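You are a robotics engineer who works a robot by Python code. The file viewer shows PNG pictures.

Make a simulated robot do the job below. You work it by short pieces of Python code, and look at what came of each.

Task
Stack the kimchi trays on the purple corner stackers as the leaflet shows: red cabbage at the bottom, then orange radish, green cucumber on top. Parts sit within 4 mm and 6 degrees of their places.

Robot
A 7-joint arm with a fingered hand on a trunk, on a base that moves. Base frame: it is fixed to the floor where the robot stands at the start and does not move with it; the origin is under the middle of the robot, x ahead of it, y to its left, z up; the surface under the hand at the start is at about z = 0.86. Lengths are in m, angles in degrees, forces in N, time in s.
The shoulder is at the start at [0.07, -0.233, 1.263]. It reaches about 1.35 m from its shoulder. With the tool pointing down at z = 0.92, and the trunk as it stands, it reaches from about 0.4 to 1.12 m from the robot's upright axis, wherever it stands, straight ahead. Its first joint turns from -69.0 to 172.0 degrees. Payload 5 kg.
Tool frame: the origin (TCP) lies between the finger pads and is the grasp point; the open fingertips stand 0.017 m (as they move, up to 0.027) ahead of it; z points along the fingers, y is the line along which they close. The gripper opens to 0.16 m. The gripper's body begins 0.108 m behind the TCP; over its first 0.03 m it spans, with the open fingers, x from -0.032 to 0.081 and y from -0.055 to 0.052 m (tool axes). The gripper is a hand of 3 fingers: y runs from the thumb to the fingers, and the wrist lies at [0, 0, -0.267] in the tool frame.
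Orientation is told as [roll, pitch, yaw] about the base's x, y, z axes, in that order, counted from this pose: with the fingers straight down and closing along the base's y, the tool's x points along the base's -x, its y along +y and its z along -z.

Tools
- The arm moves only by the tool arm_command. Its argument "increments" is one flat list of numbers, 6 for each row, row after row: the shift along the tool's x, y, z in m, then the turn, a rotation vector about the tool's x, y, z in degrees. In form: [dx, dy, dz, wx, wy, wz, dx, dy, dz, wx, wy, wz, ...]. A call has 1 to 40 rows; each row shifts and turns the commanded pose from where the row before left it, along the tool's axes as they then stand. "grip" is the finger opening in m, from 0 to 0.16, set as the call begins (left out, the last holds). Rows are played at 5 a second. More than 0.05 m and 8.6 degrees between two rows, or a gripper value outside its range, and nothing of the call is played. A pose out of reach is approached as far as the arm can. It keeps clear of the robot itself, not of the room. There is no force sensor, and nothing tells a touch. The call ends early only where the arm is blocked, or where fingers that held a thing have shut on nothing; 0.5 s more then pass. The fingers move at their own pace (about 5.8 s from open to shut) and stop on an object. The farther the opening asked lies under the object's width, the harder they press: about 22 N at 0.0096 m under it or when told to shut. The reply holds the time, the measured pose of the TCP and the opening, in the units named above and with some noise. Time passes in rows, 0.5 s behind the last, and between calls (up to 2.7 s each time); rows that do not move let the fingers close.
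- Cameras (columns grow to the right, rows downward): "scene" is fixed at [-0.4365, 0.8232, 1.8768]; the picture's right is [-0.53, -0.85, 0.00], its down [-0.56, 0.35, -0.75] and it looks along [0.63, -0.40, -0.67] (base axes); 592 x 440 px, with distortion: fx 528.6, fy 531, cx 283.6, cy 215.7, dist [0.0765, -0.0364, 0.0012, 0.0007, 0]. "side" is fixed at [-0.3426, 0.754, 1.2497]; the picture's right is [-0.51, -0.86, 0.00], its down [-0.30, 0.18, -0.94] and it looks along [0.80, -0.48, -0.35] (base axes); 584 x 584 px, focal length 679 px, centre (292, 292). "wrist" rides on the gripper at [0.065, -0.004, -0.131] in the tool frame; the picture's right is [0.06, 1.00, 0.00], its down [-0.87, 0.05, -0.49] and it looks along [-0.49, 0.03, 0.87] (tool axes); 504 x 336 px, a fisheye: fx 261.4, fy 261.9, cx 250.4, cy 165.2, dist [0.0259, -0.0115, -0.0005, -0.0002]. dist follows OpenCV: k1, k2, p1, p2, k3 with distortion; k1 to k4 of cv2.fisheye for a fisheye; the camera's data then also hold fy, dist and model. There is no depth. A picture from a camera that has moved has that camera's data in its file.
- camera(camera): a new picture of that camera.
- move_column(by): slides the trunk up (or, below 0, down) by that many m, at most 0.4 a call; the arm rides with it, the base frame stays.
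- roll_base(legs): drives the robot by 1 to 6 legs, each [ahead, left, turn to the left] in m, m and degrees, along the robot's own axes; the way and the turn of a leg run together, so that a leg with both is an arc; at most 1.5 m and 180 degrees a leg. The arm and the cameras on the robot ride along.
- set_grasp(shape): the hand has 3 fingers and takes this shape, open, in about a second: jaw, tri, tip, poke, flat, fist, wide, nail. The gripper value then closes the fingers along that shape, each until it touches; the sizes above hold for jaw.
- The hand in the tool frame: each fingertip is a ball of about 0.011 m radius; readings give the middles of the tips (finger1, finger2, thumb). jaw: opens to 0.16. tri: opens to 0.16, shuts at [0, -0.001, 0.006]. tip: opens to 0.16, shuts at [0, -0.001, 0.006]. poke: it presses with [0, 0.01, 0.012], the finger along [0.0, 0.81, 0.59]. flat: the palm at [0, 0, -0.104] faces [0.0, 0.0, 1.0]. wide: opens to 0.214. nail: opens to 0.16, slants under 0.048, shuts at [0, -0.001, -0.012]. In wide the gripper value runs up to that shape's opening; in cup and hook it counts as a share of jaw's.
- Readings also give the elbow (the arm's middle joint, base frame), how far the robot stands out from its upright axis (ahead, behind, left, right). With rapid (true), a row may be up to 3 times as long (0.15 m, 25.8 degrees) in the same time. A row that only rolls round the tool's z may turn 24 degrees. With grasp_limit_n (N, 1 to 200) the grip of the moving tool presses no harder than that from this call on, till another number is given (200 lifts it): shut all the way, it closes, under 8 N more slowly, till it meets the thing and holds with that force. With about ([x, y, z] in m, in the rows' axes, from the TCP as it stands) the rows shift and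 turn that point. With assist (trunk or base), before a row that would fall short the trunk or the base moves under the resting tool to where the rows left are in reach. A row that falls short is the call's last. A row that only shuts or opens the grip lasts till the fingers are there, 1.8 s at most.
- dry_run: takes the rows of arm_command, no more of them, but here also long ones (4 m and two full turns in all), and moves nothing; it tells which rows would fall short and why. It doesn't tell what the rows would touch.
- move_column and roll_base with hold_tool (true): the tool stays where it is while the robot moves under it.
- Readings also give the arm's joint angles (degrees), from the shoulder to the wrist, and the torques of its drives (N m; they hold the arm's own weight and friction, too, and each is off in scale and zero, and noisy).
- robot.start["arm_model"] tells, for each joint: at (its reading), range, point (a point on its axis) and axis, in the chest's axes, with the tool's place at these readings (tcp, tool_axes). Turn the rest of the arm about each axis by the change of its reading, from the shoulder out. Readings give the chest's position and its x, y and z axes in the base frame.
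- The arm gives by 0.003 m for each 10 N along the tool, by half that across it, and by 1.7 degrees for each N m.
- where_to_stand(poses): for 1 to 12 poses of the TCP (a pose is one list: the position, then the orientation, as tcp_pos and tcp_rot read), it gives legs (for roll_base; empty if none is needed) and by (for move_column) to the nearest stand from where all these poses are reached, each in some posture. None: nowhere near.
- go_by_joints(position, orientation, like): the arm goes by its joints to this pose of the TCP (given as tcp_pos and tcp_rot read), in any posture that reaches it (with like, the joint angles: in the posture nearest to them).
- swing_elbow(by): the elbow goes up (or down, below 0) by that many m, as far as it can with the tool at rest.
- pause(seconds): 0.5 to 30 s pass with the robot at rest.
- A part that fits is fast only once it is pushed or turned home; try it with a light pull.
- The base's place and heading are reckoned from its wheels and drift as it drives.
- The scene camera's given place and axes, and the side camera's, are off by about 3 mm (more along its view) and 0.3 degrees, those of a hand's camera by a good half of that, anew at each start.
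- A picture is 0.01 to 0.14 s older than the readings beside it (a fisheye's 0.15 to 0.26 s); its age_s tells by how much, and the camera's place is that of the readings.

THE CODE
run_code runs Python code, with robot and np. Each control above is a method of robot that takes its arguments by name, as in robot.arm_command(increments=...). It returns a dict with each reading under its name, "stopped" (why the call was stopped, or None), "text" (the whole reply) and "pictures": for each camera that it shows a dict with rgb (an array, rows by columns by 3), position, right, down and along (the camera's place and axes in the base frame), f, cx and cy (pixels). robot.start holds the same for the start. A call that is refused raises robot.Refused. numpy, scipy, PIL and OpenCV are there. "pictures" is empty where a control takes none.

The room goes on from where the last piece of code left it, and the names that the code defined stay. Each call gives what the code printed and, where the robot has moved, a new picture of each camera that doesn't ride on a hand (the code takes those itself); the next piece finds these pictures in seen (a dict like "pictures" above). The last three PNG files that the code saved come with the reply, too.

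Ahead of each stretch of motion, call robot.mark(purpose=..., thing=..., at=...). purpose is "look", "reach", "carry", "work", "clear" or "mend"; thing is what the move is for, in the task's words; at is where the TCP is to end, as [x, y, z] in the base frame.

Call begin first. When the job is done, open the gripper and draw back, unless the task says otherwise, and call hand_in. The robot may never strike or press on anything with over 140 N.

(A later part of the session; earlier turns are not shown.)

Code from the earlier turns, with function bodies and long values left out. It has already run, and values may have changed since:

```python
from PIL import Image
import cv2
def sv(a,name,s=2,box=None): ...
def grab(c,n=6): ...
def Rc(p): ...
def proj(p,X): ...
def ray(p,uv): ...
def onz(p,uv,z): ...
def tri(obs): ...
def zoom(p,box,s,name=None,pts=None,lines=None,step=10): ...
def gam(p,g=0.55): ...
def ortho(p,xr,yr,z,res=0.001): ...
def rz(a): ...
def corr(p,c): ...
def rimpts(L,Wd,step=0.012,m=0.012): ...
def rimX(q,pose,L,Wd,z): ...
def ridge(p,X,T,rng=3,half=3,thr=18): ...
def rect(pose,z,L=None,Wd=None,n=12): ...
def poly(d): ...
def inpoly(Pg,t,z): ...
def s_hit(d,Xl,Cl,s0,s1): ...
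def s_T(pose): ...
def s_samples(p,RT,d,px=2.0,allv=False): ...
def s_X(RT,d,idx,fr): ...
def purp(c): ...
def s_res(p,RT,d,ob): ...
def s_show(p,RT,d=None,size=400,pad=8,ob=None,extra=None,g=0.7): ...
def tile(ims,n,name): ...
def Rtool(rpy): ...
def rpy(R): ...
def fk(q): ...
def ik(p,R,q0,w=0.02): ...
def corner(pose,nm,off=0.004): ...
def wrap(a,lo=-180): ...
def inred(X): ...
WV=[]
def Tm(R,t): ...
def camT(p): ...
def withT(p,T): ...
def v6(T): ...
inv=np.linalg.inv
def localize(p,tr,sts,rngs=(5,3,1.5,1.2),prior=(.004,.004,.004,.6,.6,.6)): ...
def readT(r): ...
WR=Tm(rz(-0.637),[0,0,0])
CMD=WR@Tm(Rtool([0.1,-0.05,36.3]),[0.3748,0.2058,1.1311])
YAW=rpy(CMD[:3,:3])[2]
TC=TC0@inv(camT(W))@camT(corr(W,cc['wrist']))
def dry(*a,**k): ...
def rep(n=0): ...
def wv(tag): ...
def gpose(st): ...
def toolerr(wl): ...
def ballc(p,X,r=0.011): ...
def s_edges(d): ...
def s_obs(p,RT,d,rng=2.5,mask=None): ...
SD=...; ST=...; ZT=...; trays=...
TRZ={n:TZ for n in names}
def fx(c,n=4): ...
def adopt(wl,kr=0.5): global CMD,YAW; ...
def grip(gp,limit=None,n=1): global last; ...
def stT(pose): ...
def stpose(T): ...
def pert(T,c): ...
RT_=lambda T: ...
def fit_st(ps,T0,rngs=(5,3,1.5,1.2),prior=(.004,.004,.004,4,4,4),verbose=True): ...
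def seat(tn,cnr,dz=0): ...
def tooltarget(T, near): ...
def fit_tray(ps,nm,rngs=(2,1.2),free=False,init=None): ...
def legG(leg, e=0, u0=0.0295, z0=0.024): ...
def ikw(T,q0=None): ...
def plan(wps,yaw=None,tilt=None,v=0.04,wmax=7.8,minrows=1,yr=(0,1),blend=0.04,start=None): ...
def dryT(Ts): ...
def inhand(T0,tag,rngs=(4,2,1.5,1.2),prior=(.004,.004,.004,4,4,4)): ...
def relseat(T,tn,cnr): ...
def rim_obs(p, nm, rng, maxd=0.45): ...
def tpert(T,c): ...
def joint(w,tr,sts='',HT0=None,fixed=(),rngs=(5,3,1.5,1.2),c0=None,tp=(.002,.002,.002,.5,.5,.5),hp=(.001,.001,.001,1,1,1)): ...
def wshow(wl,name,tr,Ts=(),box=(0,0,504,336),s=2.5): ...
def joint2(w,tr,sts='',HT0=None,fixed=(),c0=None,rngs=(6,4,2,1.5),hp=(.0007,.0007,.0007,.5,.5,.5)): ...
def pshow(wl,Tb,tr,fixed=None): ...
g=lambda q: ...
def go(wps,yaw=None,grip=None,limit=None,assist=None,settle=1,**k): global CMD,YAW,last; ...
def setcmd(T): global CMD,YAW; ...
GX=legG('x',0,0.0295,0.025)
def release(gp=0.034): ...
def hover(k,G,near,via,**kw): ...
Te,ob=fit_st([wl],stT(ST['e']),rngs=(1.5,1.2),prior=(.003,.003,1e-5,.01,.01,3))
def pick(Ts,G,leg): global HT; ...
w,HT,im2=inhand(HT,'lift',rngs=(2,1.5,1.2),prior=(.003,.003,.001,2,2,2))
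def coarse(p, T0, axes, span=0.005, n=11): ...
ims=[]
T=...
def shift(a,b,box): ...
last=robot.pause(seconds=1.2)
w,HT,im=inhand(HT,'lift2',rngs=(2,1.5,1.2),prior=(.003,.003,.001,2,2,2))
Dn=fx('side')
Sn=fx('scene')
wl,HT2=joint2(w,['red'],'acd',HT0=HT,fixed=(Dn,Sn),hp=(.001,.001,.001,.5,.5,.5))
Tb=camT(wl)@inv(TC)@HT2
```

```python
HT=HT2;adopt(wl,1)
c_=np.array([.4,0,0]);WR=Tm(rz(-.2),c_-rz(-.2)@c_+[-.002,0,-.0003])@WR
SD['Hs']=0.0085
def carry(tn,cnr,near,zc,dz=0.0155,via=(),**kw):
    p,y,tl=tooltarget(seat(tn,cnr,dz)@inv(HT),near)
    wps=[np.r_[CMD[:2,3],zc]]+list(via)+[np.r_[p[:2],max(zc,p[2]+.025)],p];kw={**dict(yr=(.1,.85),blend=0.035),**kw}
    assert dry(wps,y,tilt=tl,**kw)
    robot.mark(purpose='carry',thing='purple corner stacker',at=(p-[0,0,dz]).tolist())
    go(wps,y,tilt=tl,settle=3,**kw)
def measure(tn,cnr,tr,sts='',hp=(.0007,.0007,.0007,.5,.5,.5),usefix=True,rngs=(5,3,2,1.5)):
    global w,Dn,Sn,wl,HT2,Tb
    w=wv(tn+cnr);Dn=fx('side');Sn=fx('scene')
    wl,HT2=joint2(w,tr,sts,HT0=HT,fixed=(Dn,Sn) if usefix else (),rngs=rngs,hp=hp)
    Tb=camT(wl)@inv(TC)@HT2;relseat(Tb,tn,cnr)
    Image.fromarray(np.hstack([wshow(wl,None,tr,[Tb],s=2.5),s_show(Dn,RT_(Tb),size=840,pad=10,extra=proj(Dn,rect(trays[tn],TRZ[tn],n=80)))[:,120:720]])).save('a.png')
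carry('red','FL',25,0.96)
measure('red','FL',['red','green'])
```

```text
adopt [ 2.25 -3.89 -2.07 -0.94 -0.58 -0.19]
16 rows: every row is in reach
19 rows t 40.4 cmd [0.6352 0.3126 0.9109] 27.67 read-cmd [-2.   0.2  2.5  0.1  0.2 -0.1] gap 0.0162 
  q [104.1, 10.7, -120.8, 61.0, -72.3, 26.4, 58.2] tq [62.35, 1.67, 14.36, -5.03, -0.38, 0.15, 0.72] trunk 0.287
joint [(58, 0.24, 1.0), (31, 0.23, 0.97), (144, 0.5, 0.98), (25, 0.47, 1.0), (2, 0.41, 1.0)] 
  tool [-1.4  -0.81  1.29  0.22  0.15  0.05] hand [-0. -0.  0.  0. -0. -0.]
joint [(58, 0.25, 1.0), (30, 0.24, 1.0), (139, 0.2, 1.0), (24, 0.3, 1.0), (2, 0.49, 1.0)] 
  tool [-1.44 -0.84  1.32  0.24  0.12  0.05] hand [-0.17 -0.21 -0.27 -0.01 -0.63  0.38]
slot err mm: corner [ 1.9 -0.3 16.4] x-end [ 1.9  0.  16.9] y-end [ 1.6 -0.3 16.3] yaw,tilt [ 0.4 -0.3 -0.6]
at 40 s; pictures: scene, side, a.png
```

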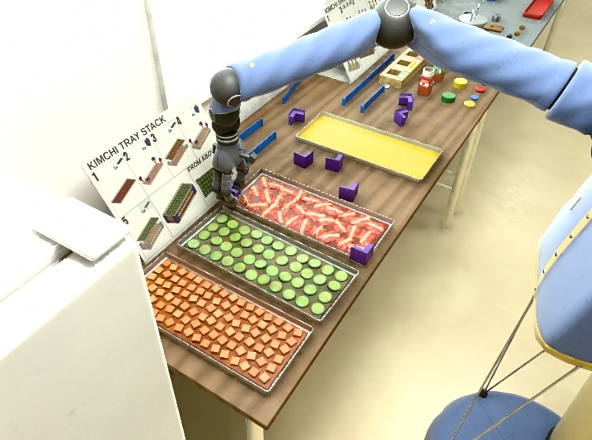

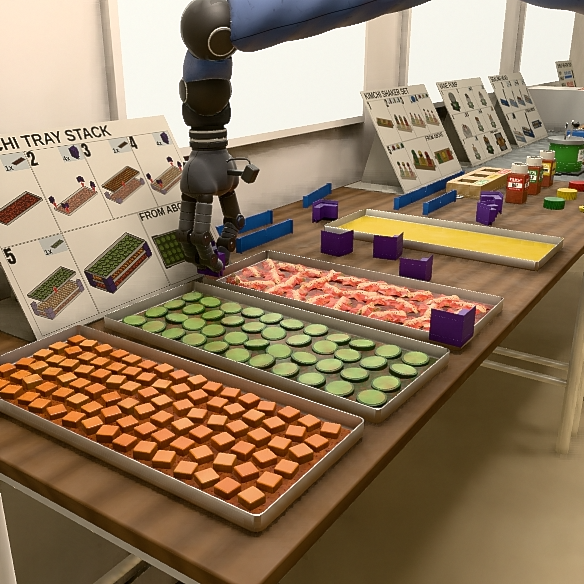

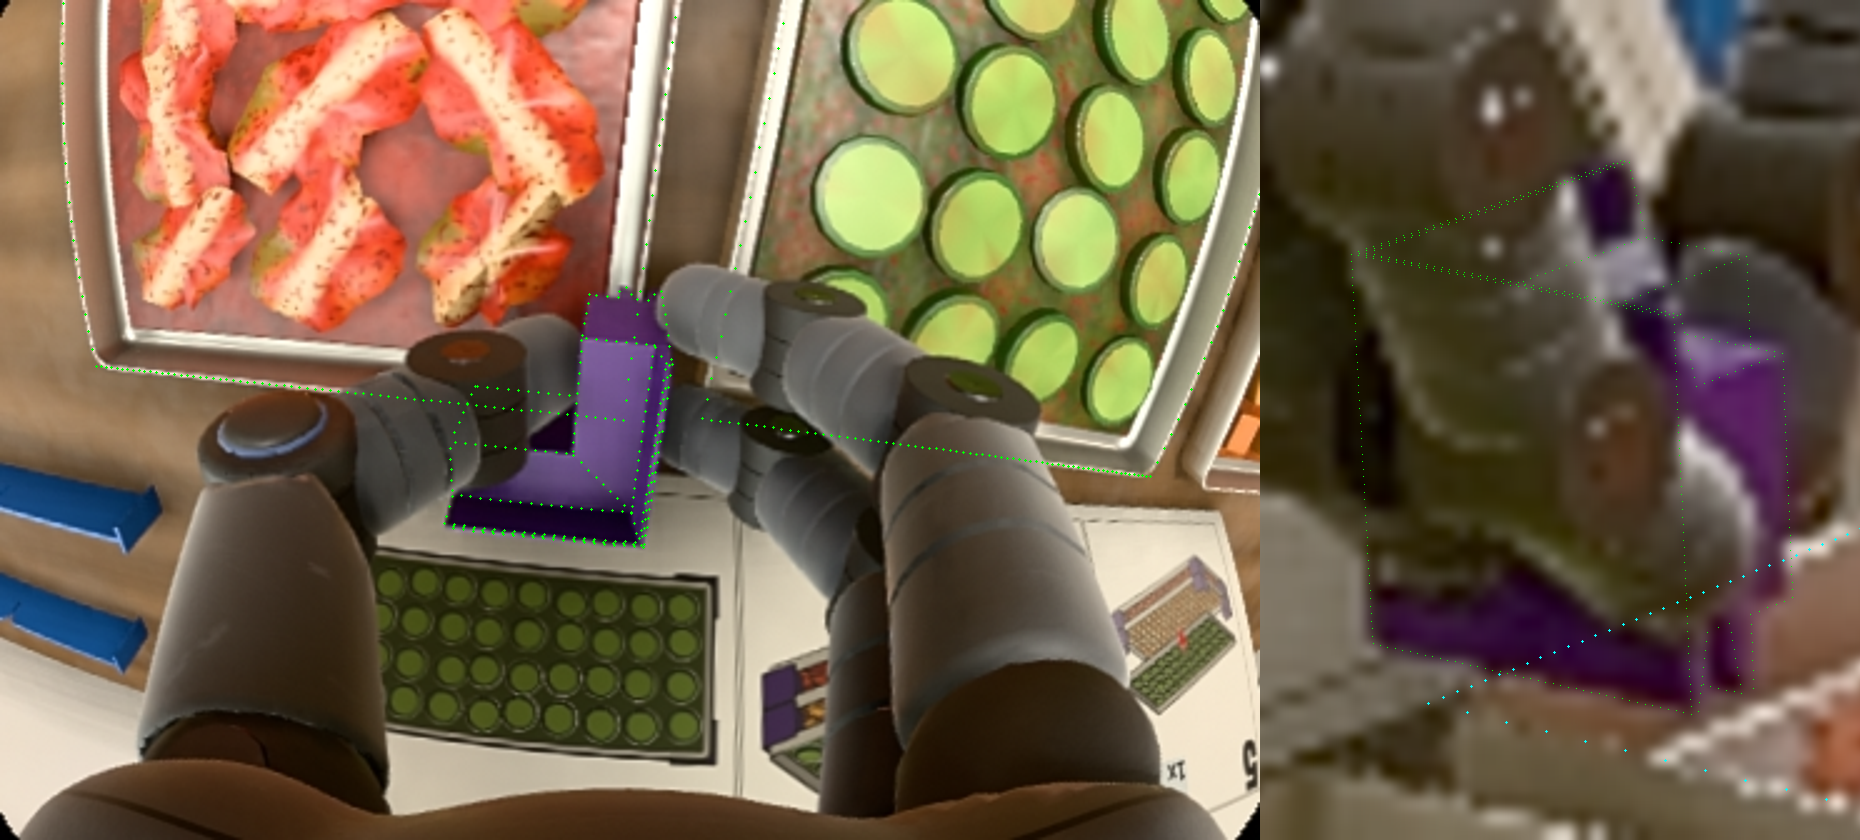

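```python
def insert(tn,cnr,over=0.001):
    global HT
    HT=HT2;adopt(wl,1)
    p,y,tl=tooltarget(seat(tn,cnr,-over)@inv(HT),YAW)
    robot.mark(purpose='work',thing='purple corner stacker onto the %s tray'%tn,at=p.tolist())
    go([p+[0,0,over+0.0115],p],y,tilt=tl,v=0.005,yr=(0,.3),blend=0.002,settle=1)
insert('red','FL',0.0008)
measure('red','FL',['red','green'],hp=(.002,.002,.002,2,2,2),rngs=(3,2,1.5));print(last['fingertips'])
```

```text
adopt [-1.44 -0.84  1.32  0.24  0.12  0.05]
7 rows t 41.9 cmd [0.6352 0.3125 0.8947] 27.29 read-cmd [ 0.1 -0.1  1.6  0.1  0.1 -0.1] gap 0.0164 
  q [102.9, 10.7, -120.8, 60.8, -71.4, 25.0, 58.9] tq [62.22, 2.25, 13.95, -6.45, 0.35, -0.77, 0.77] trunk 0.287
joint [(50, 0.19, 1.0), (25, 0.29, 1.0), (145, 0.67, 0.99), (19, 1.34, 0.89), (3, 1.03, 0.67)] 
  tool [ 0.93 -0.68  1.9   0.06  0.28 -0.01] hand [ 0. -0. -0.  0. -0. -0.]
joint [(50, 0.25, 1.0), (25, 0.24, 1.0), (146, 0.33, 0.99), (19, 0.66, 0.95), (3, 0.45, 0.67)] 
  tool [ 0.91 -0.69  1.92  0.07  0.26 -0.01] hand [-0.17 -0.24 -0.66  0.34 -0.48 -0.07]
slot err mm: corner [-0.4  0.9  0.2] x-end [-0.4  0.8  0.7] y-end [-0.3  0.9  0.3] yaw,tilt [-0.1  0.2 -0.7]
[[0.0149, 0.0186, 0.0061], [-0.0145, 0.0171, 0.0067], [-0.0003, -0.0193, 0.0044]]
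at 42 s; pictures: scene, side, a.png
```

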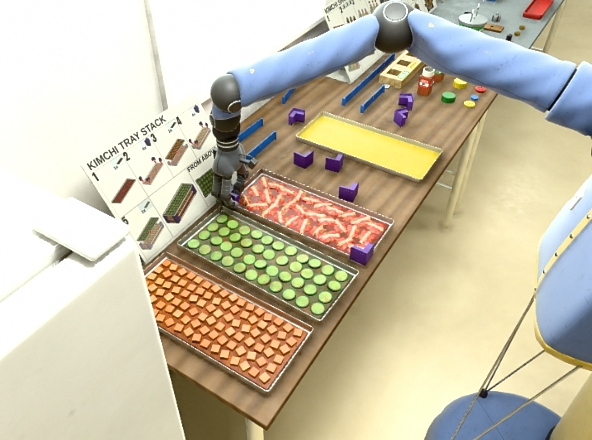

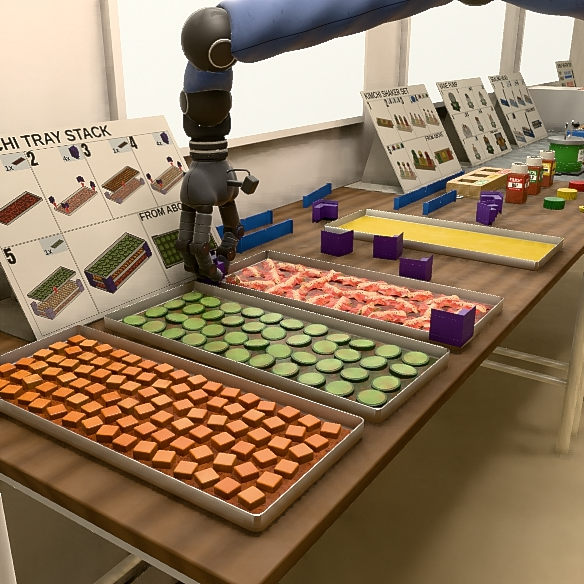

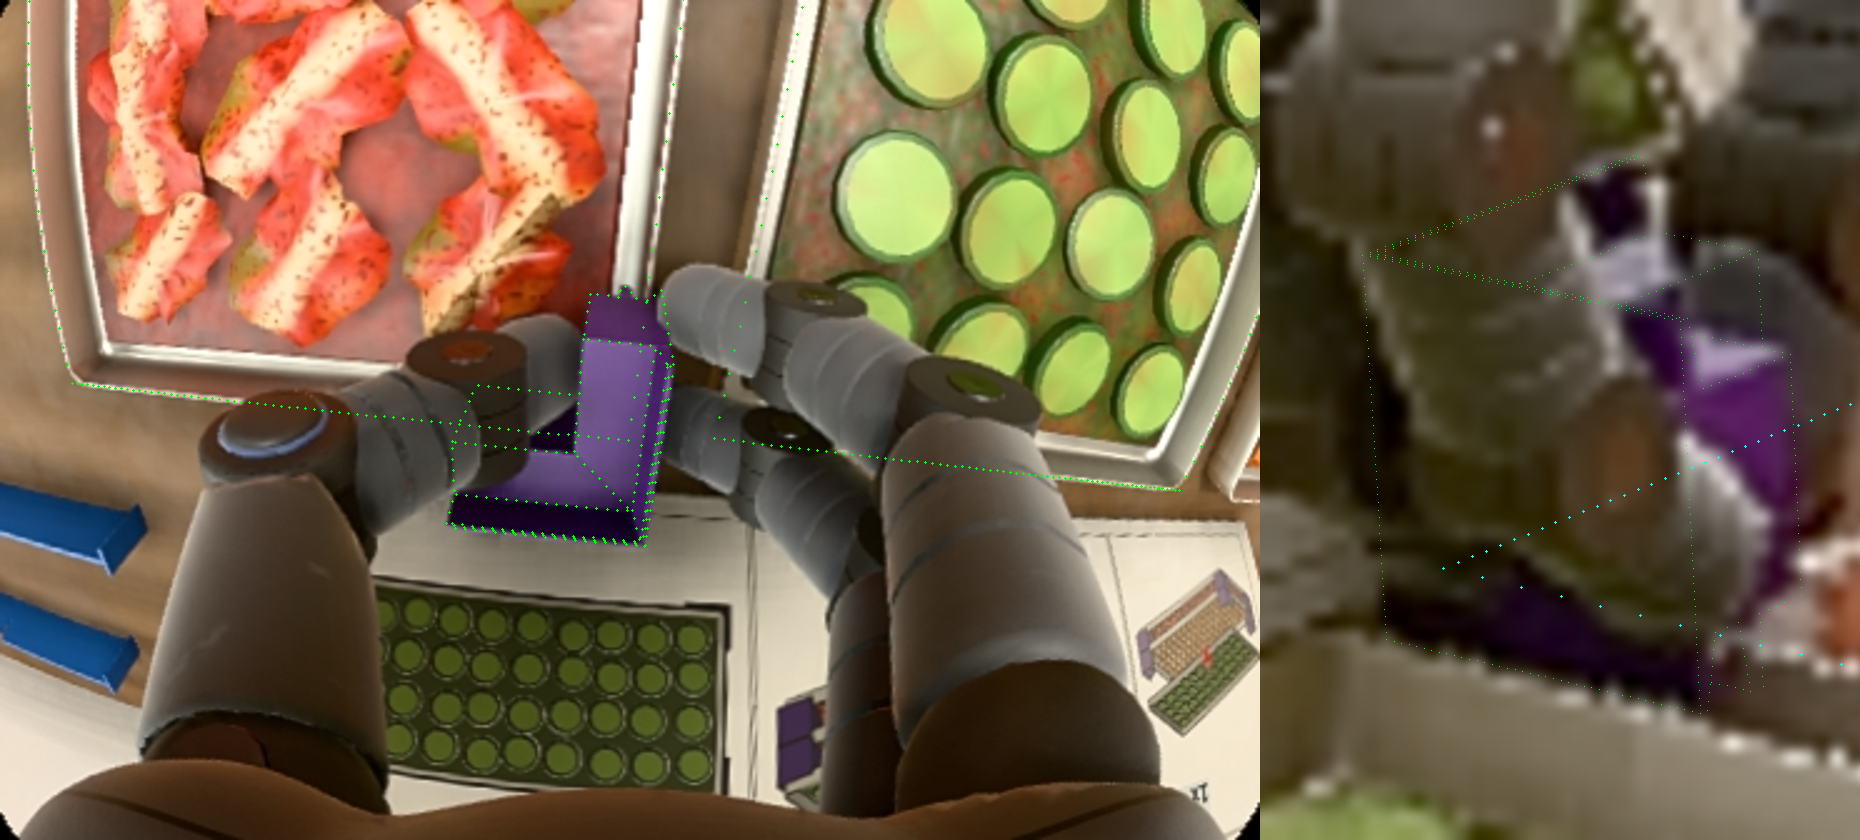

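```python
ST['e']=stpose(seat('red','FL'))
def check(k,tn,cnr,ps=None):
    Tf,ob=fit_st(ps or [Dn,Sn],seat(tn,cnr),rngs=(1.5,1.2),prior=(.002,.002,.002,1,1,1),verbose=False);print(k,cnr,[len(o[0]) for o in ob],end=' ');relseat(Tf,tn,cnr);return Tf
def look(k,tr,sts):
    global w,Dn,Sn,wl,Te
    w=wv('hover '+k);Dn=fx('side');Sn=fx('scene')
    wl,_=joint2(w,tr,sts);Te,ob=fit_st([wl],stT(ST[k]),rngs=(2,1.5,1.2),prior=(.003,.003,1e-5,.01,.01,3))
    wshow(wl,'a.png',tr or ['red'],[Te]+[stT(ST[j]) for j in sts if j!=k],s=2)
release(0.027)
hover('d',GX,123,[CMD[:3,3]+[0,0,0.065]],yr=(.15,.95),blend=0.03,settle=3) if False else None
def hover(k,G,near,via,gp=0.033,assist=None,**kw):
    Tg=stT(ST[k])@G;p,y,tl=tooltarget(Tg,near);wps=via+[p+[0,0,0.052]]
    assert dry(wps,y,tilt=tl,**kw) or assist
    robot.mark(purpose='reach',thing='purple corner stacker',at=p.tolist())
    go(wps,y,tilt=tl,grip=gp,settle=3,assist=assist,**kw)
hover('d',GX,123,[CMD[:3,3]+[0,0,0.065]],yr=(.15,.95),blend=0.025)
look('d',['red'],'dc');vr=fit_tray([Dn,Sn],'red');fit_tray([Dn,Sn],'green');Tf=check('e','red','FL')
tile([s_show(q,RT_(Tf),size=500,pad=10) for q in (Dn,Sn)],2,'b.png')
```

```text
1 rows t 43.2 cmd [0.6352 0.3125 0.8947] 27.29 read-cmd [ 0.3  0.8  0.8  0.1  0.1 -0.1] gap 0.0274 
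  q [102.9, 10.8, -120.7, 61.0, -71.3, 24.8, 59.0] tq [61.73, 0.81, 14.67, -5.17, -0.37, 0.11, 0.71] trunk 0.287
None [[0.0156, 0.023, 0.0054], [-0.0151, 0.0246, 0.0073], [0.0004, -0.0247, 0.0043]]
17 rows: every row is in reach
20 rows t 47.3 cmd [ 0.4924 -0.0179  0.9405] 123.4 read-cmd [ 0.   1.   1.5  0.1 -0.  -0.2] gap 0.0335 
  q [121.8, 43.6, -128.1, 119.4, -66.1, 12.1, -16.9] tq [40.47, -11.06, 16.75, -1.66, -0.37, 0.1, 0.77] trunk 0.287
joint [(106, 0.24, 1.0), (137, 0.37, 1.0), (21, 0.24, 0.9)] 
  tool [ 1.01 -0.48  0.14  0.32  0.03 -0.39] hand [0. 0. 0. 0. 0. 0.]
fit n [137] med 0.18 d [ 0.03 -0.03  0.    0.   -0.    0.1 ] sd [0.06 0.06 0.01 0.01 0.01 0.18]
tray red [ 0.4935  0.1472 24.6694  0.8772  0.     -0.    ] n [86, 86] med 0.1 inl 1.0
tray green [ 0.4018  0.345  22.979   0.8772  0.     -0.    ] n [90, 99] med 0.1 inl 1.0
e FL [59, 27] slot err mm: corner [-0.3  0.4  0.3] x-end [-0.3  0.6  0.2] y-end [-0.5  0.4  0.2] yaw,tilt [ 0.2 -0.3  0.2]
at 47 s; pictures: scene, side, a.png, b.png
```

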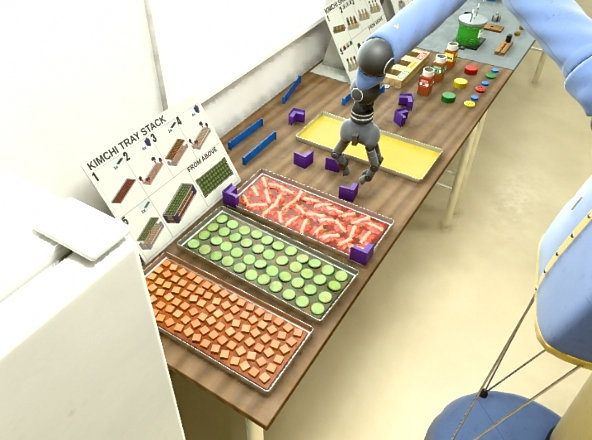

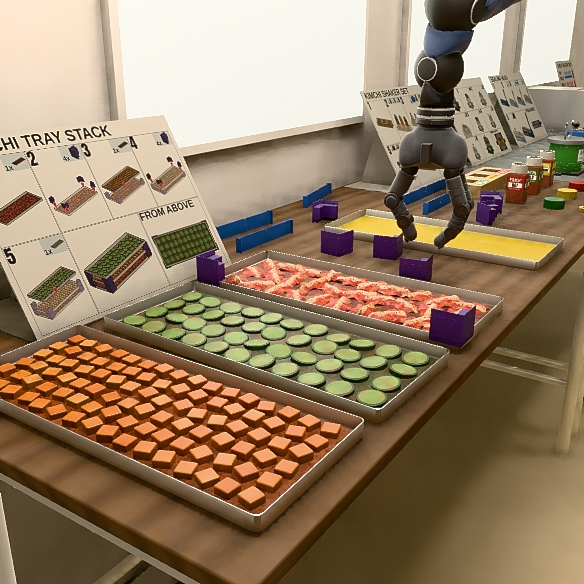

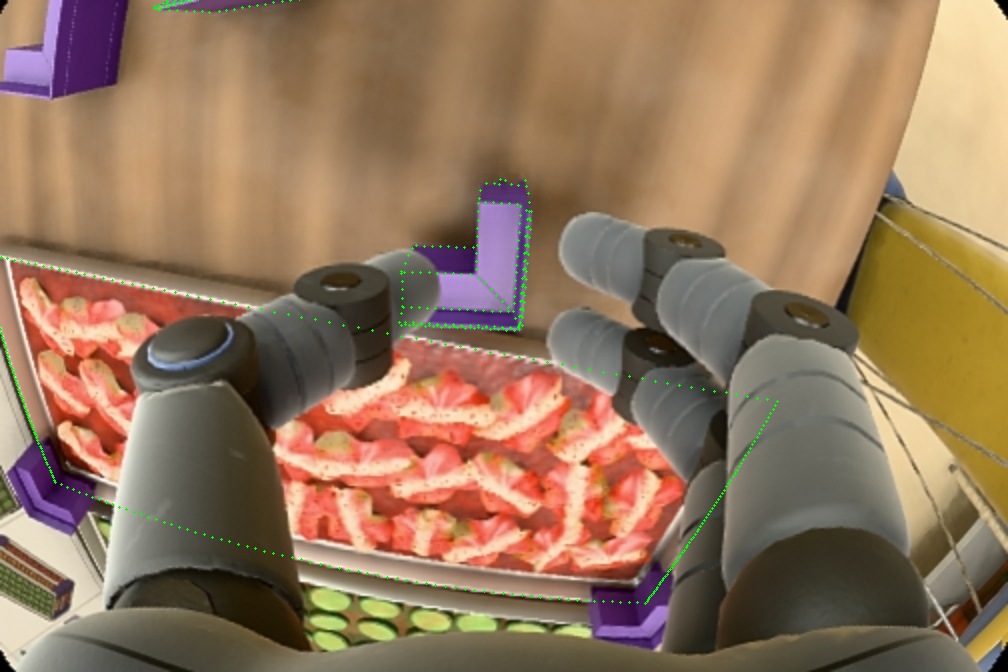

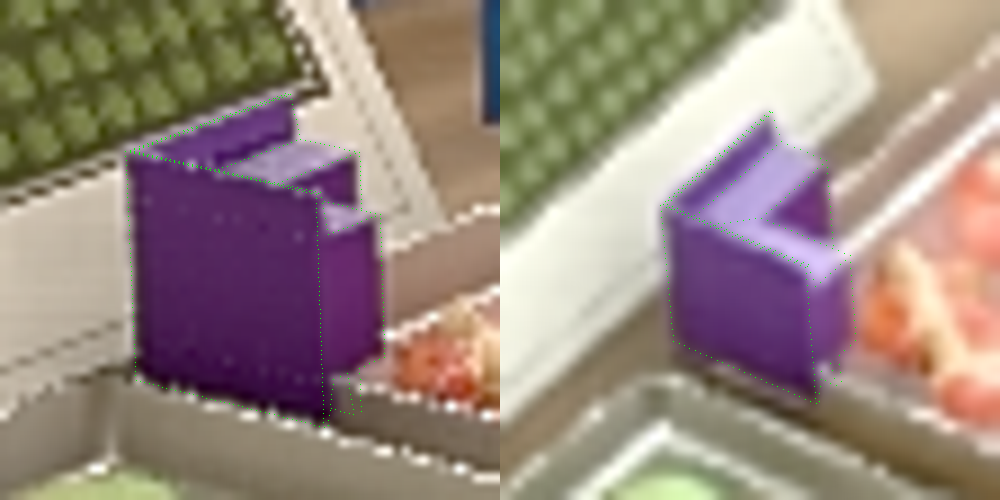

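```python
GX=legG('x',0,0.0295,0.025)@Tm(np.eye(3),[0,.0012,0]);GY=legG('y',0,0.0295,0.025)@Tm(np.eye(3),[0,.0012,0])
trays['red']=vr[:3]
adopt(wl,0.8)
im=pick(Te,GX,'x');Image.fromarray(im).save('a.png');print([np.round((inv(HT)@np.r_[x,1])[:3]*1e3,1) for x in last['fingertips']])
```

```text
adopt [ 1.01 -0.48  0.14  0.32  0.03 -0.39]
6 rows t 48.9 cmd [ 0.4914 -0.0186  0.8885] 123.5 read-cmd [-0.9  1.  -1.6 -0.2 -0.2  0.1] gap 0.0335 
  q [114.9, 44.0, -125.8, 118.6, -66.5, 6.9, -17.7] tq [42.27, -8.19, 17.05, 0.14, -0.23, 0.02, 0.77] trunk 0.287
1 rows t 49.7 cmd [ 0.4914 -0.0186  0.8885] 123.5 read-cmd [-0.9  1.1 -1.3 -0.2 -0.2  0.1] gap 0.0165 
  q [114.9, 44.0, -125.8, 118.6, -66.5, 6.9, -17.7] tq [41.57, -8.66, 16.91, -0.43, -0.27, -0.04, 0.74] trunk 0.287
None [[0.015, 0.018, 0.006], [-0.0151, 0.018, 0.0067], [0.0004, -0.0193, 0.0038]]
fit n [149] med 0.19 d [0.23 0.24 0.64 0.34 0.2  0.03] sd [0.13 0.06 0.21 0.23 0.24 0.15]
[array([ 44.3, -10.5,  24.1]), array([ 14.2, -10.5,  23.3]), array([29.7, 26.8, 26. ])]
at 50 s; pictures: scene, side, a.png
```

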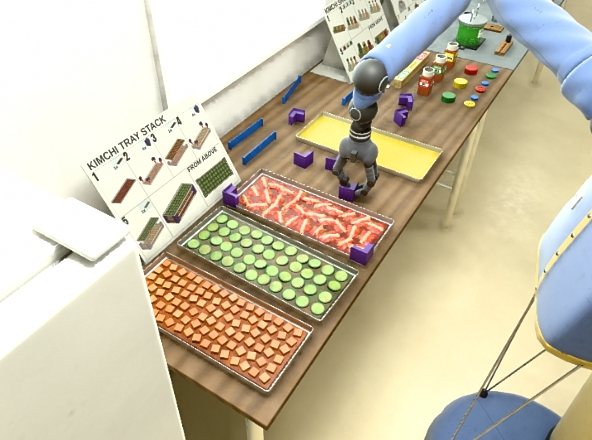

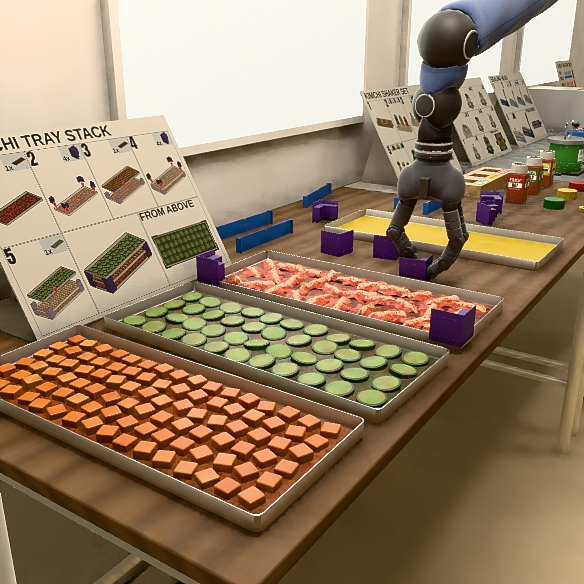

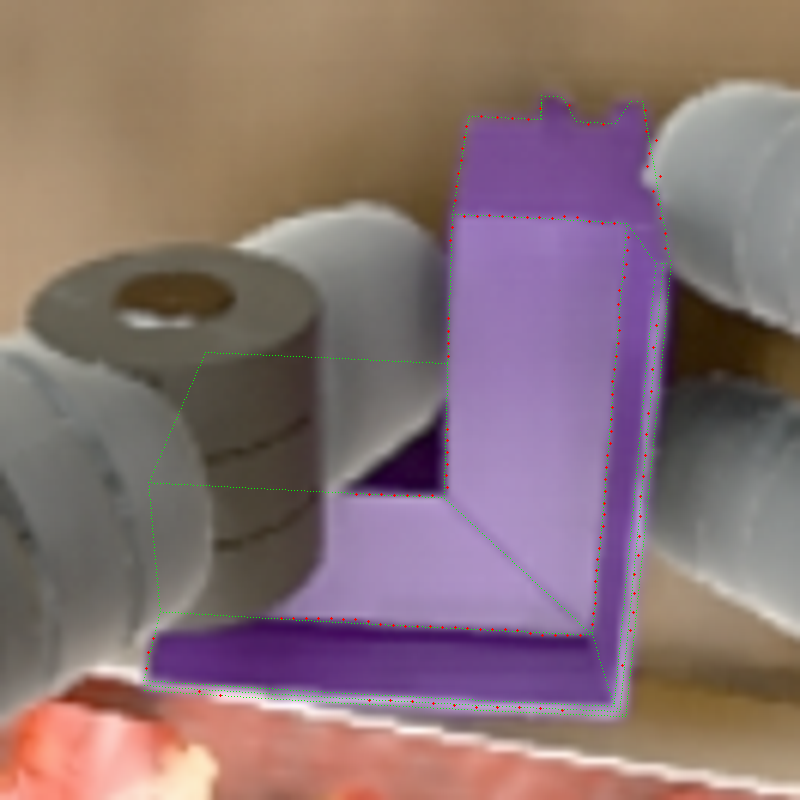

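```python
carry('red','NR',205,0.94,yr=(.05,.9),blend=0.025)
measure('red','NR',['red'],'b',hp=(.001,.001,.001,1,1,1))
```

```text
14 rows: every row is in reach
17 rows t 53.2 cmd [ 0.3478 -0.0206  0.9142] 204.64 read-cmd [-2.3  1.8  0.4 -0.2 -0.2  0.1] gap 0.0164 
  q [119.0, 38.2, -124.7, 134.6, -64.1, 5.1, -78.6] tq [37.69, -6.5, 14.7, 0.07, -0.22, 0.08, 0.7] trunk 0.287
joint [(44, 0.49, 0.73), (144, 0.37, 0.94), (131, 1.51, 0.72), (54, 0.5, 0.98), (23, 0.48, 0.91)] 
  tool [ 0.75 -0.18  1.18 -0.5  -0.04  0.41] hand [-0. -0.  0.  0. -0. -0.]
joint [(41, 0.49, 0.85), (142, 0.4, 0.95), (141, 0.38, 1.0), (55, 0.48, 0.96), (23, 0.43, 1.0)] 
  tool [ 0.99 -0.28  0.48 -0.32  0.2   0.44] hand [-0.37 -0.34  0.51  0.86 -0.62 -0.37]
slot err mm: corner [ 0.5 -0.8 16.4] x-end [ 0.5 -0.7 16.6] y-end [ 0.5 -0.8 16.8] yaw,tilt [ 0.1  0.7 -0.3]
at 53 s; pictures: scene, side, a.png
```

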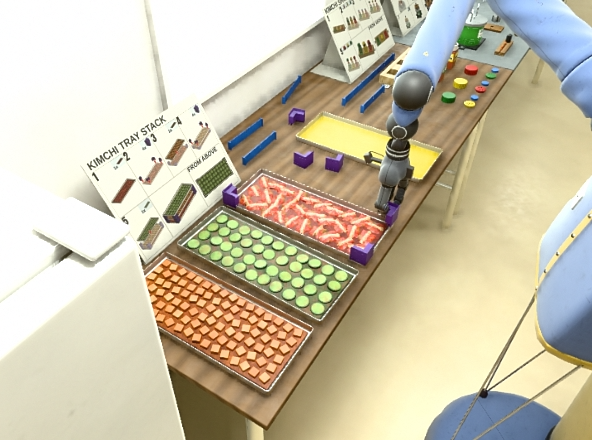

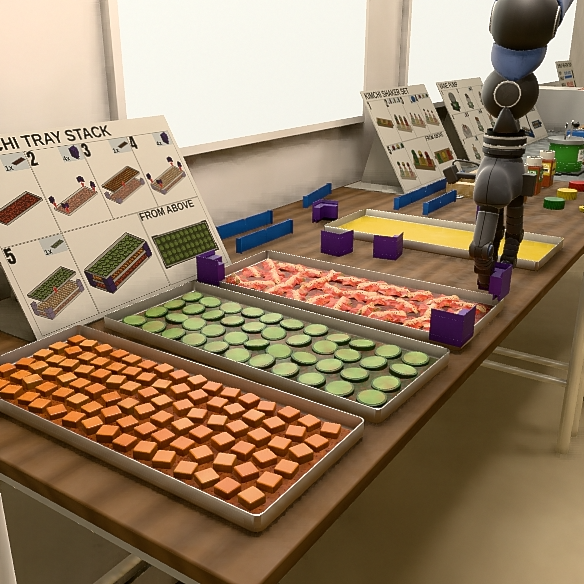

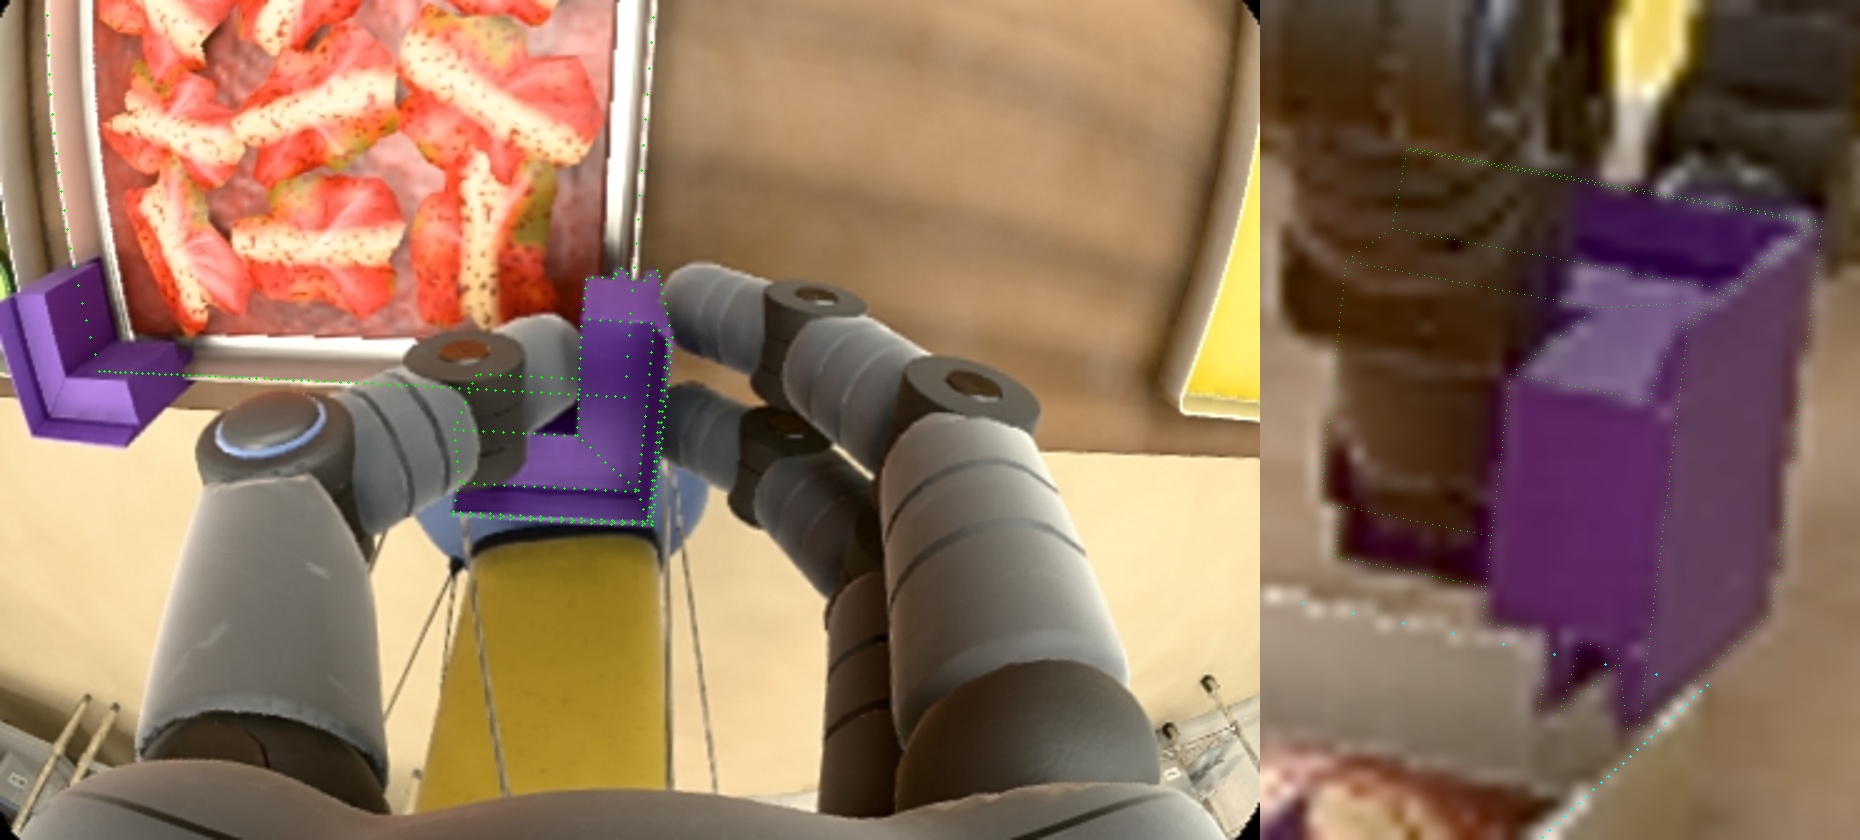

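```python
wl,HT2=joint2(w,['red'],'',HT0=HT2,fixed=(Dn,Sn),rngs=(3,2,1.5));Tb=camT(wl)@inv(TC)@HT2;relseat(Tb,'red','NR')
assert np.abs(toolerr(wl)[:3]).max()<3
insert('red','NR',0.0008)
measure('red','NR',['red'],hp=(.002,.002,.002,2,2,2),rngs=(3,2,1.5));print(last['fingertips'])
```

```text
joint [(45, 0.27, 1.0), (143, 0.33, 0.99), (54, 0.45, 0.94), (22, 0.26, 1.0)] 
  tool [ 0.82  0.03  0.57 -0.36 -0.05  0.12] hand [-0. -0.  0.  0.  0. -0.]
joint [(45, 0.25, 1.0), (142, 0.34, 0.99), (54, 0.47, 0.98), (22, 0.27, 1.0)] 
  tool [ 0.68 -0.06  0.34 -0.29 -0.06  0.09] hand [ 0.09 -0.    0.17  0.08 -0.04 -0.03]
slot err mm: corner [ 0.5 -0.3 16.3] x-end [ 0.5 -0.5 16.7] y-end [ 0.8 -0.3 16.7] yaw,tilt [-0.3  0.7 -0.6]
adopt [ 0.68 -0.06  0.34 -0.29 -0.06  0.09]
7 rows t 54.7 cmd [ 0.3479 -0.0201  0.8972] 205.04 read-cmd [-1.7  1.4  0.3  0.1 -0.1  0.3] gap 0.0162 
  q [117.3, 37.5, -125.1, 133.9, -64.1, 4.0, -79.2] tq [37.38, -5.63, 12.91, 1.17, -0.88, 0.22, 0.74] trunk 0.287
joint [(28, 0.24, 1.0), (146, 0.67, 0.96), (50, 0.5, 0.92), (23, 0.25, 0.87)] 
  tool [ 0.23 -0.71  1.28 -0.02  0.02  0.13] hand [-0. -0.  0.  0. -0. -0.]
joint [(28, 0.25, 1.0), (146, 0.32, 0.99), (50, 0.52, 0.94), (23, 0.5, 0.96)] 
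  tool [ 0.03 -0.85  0.81  0.13 -0.02  0.11] hand [ 0.07  0.09  0.47  1.22 -0.26 -0.24]
slot err mm: corner [-0.1  0.   0.2] x-end [-0.1 -0.1  0.4] y-end [-0.  -0.   1.1] yaw,tilt [-0.1  1.3 -0.3]
[[0.015, 0.018, 0.006], [-0.015, 0.0163, 0.0065], [-0.0001, -0.0191, 0.0039]]
at 55 s; pictures: scene, side, a.png
```

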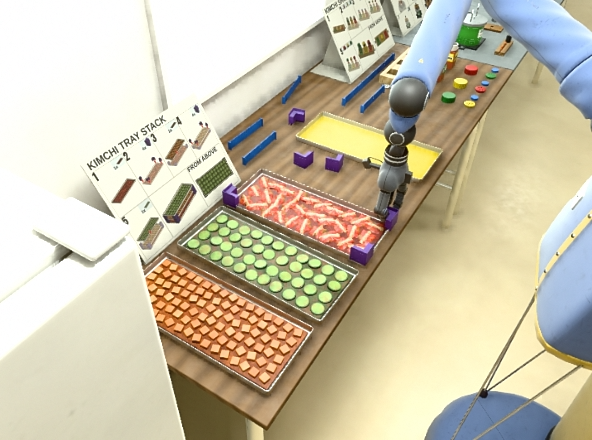

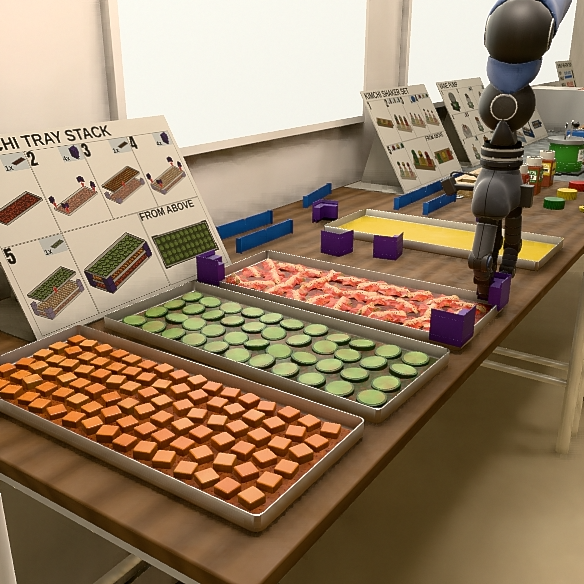

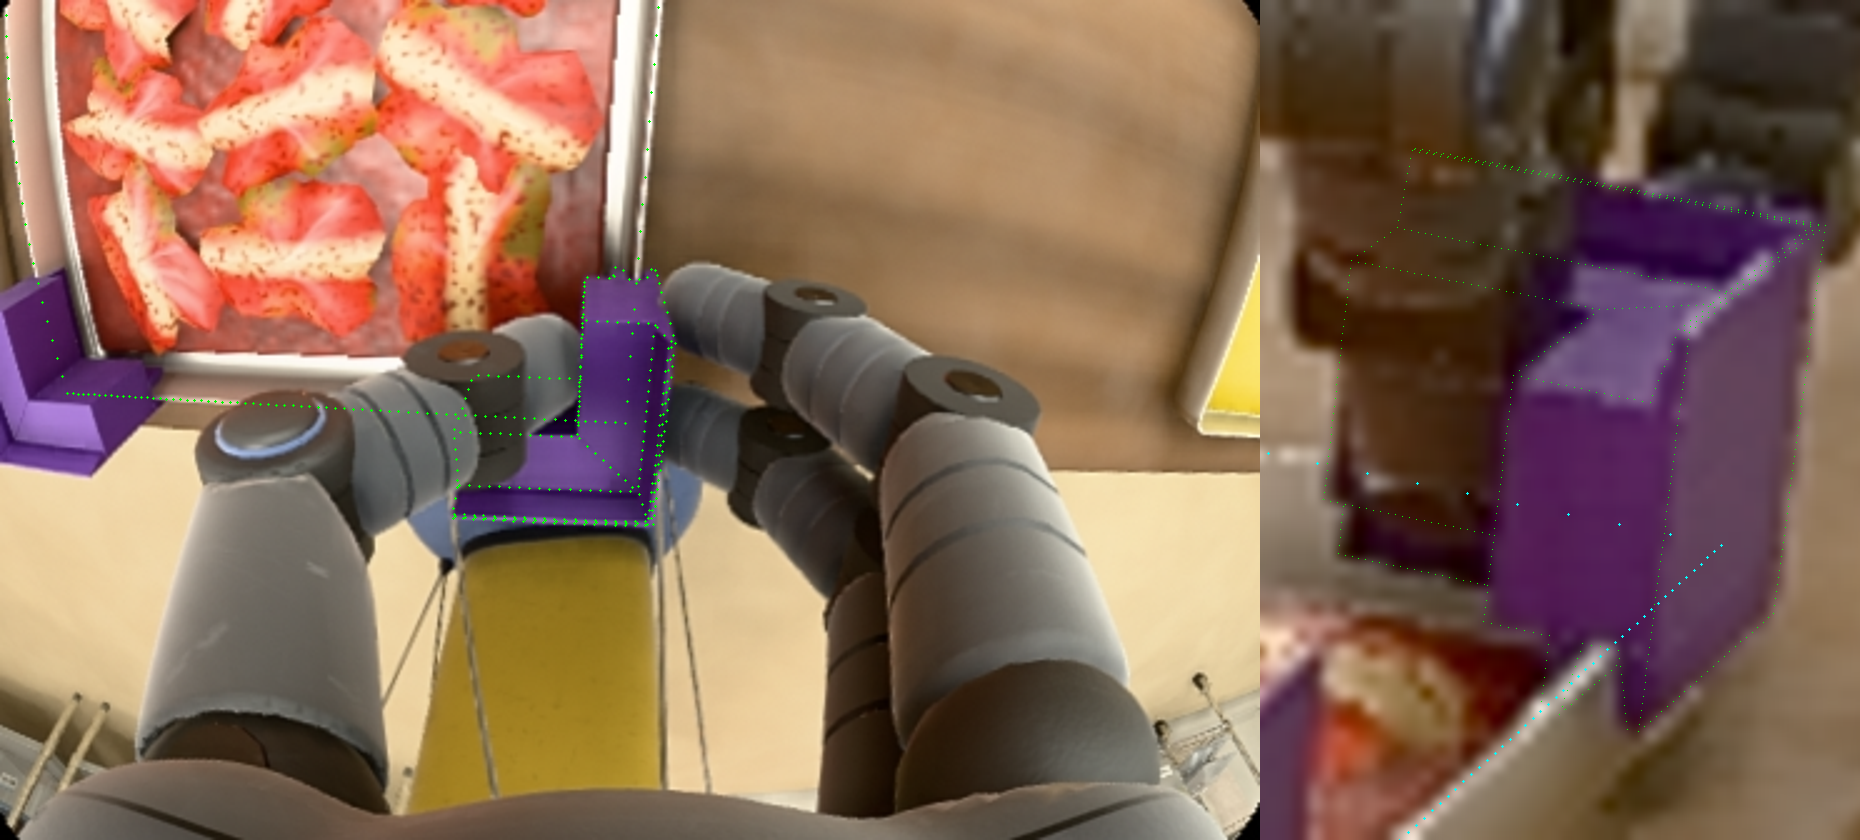

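```python
ST['d']=stpose(seat('red','NR'))
a=ortho(Sn,(0.55,1.05),(-0.9,-0.3),ZT,res=0.0007);Image.fromarray(a).save('a.png')
print(tri([(Sn,(428.5,70)),(Dn,(518,165))]),onz(Sn,(424,91.5),ZT))
Tg=stT(ST['h'])@GY;p,y,tl=tooltarget(Tg,143);print(p,y)
r1,T1,y1=plan([CMD[:3,3]+[0,0,.065],p+[0,0,.052]],y,tl,yr=(.1,.95))
dryT(T1+[Tg,T1[-1],seat('red','FR',.05)@GY,seat('red','FR')@GY])
```

```text
(array([ 0.8345, -0.6278,  0.9539]), [array([-0.6, -0.1]), array([0.9, 0.1])]) [ 0.8429 -0.6397  0.858 ]
[ 0.7834 -0.5068  0.8885] 143.4101312438469
every row is in reach
fingertips at the last pose, as now bent (base frame): [[0.739, 0.153, 0.896], [0.711, 0.141, 0.896], [0.709, 0.18, 0.898]]
at 55 s; pictures: scene, side, a.png
```

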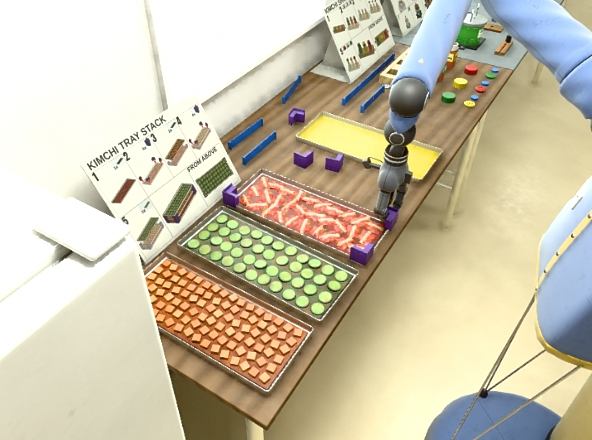

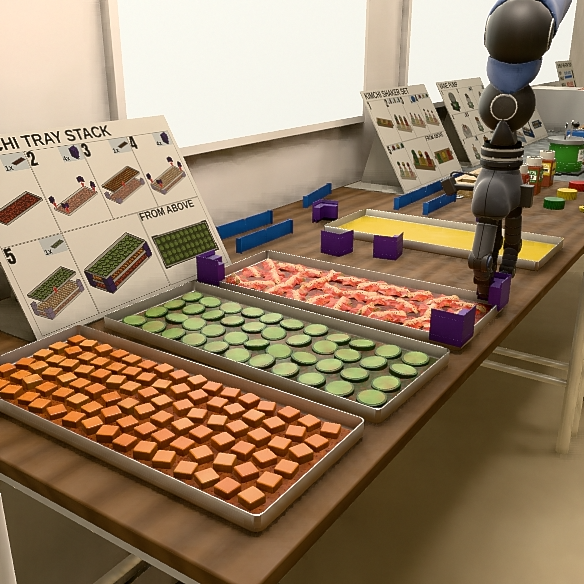

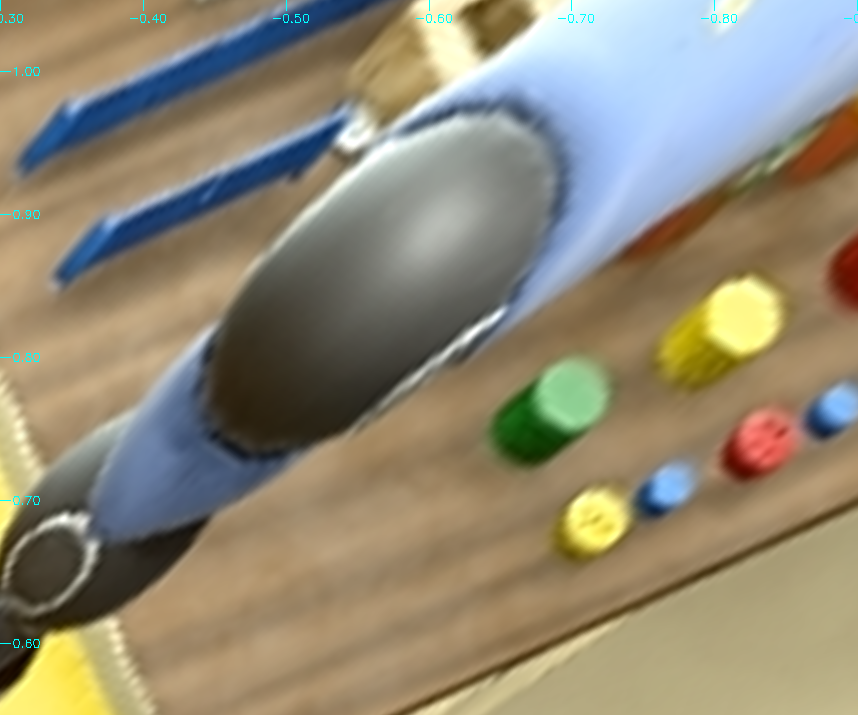

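```python
release(0.030)
hover('h',GY,143,[CMD[:3,3]+[0,0,0.065]],yr=(.1,.95),blend=0.025)
look('h',[],'hg');vr=fit_tray([Dn,Sn],'red');Tf=check('d','red','NR')
tile([s_show(q,RT_(Tf),size=500,pad=10) for q in (Dn,Sn)],2,'b.png')
```

```text
1 rows t 56.0 cmd [ 0.3479 -0.0201  0.8972] 205.04 read-cmd [-2.   1.4  0.2  0.1 -0.1  0.3] gap 0.0302 
  q [117.2, 37.4, -125.2, 133.9, -64.1, 4.0, -79.2] tq [39.06, -6.44, 14.66, 0.77, -0.34, 0.13, 0.71] trunk 0.287
None [[0.0143, 0.0248, 0.006], [-0.0152, 0.0249, 0.0075], [0.0003, -0.0277, 0.0046]]
20 rows: every row is in reach
23 rows t 61.4 cmd [ 0.7834 -0.5068  0.9405] 143.41 read-cmd [-3.1  1.4 -0.3  0.1 -0.2  0.2] gap 0.0327 
  q [136.9, 77.6, -143.1, 83.2, -83.9, 9.4, -106.3] tq [25.15, -38.12, 19.48, -0.3, -0.31, 0.05, 0.75] trunk 0.287
joint [(149, 0.38, 1.0), (111, 0.36, 0.99)] 
  tool [ 0.33  2.91 -0.6  -0.04  0.14  0.59] hand [0. 0. 0. 0. 0. 0.]
fit n [149] med 0.11 d [ 0.    0.   -0.   -0.   -0.   -0.14] sd [0.05 0.05 0.01 0.01 0.01 0.15]
tray red [ 0.4934  0.1469 24.7318  0.8772 -0.     -0.    ] n [81, 79] med 0.09 inl 1.0
d NR [85, 34] slot err mm: corner [-0.4  0.3  0.6] x-end [-0.4  0.2  0.5] y-end [-0.2  0.3  0.6] yaw,tilt [-0.2 -0.1  0.2]
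at 61 s; pictures: scene, side, a.png, b.png
```

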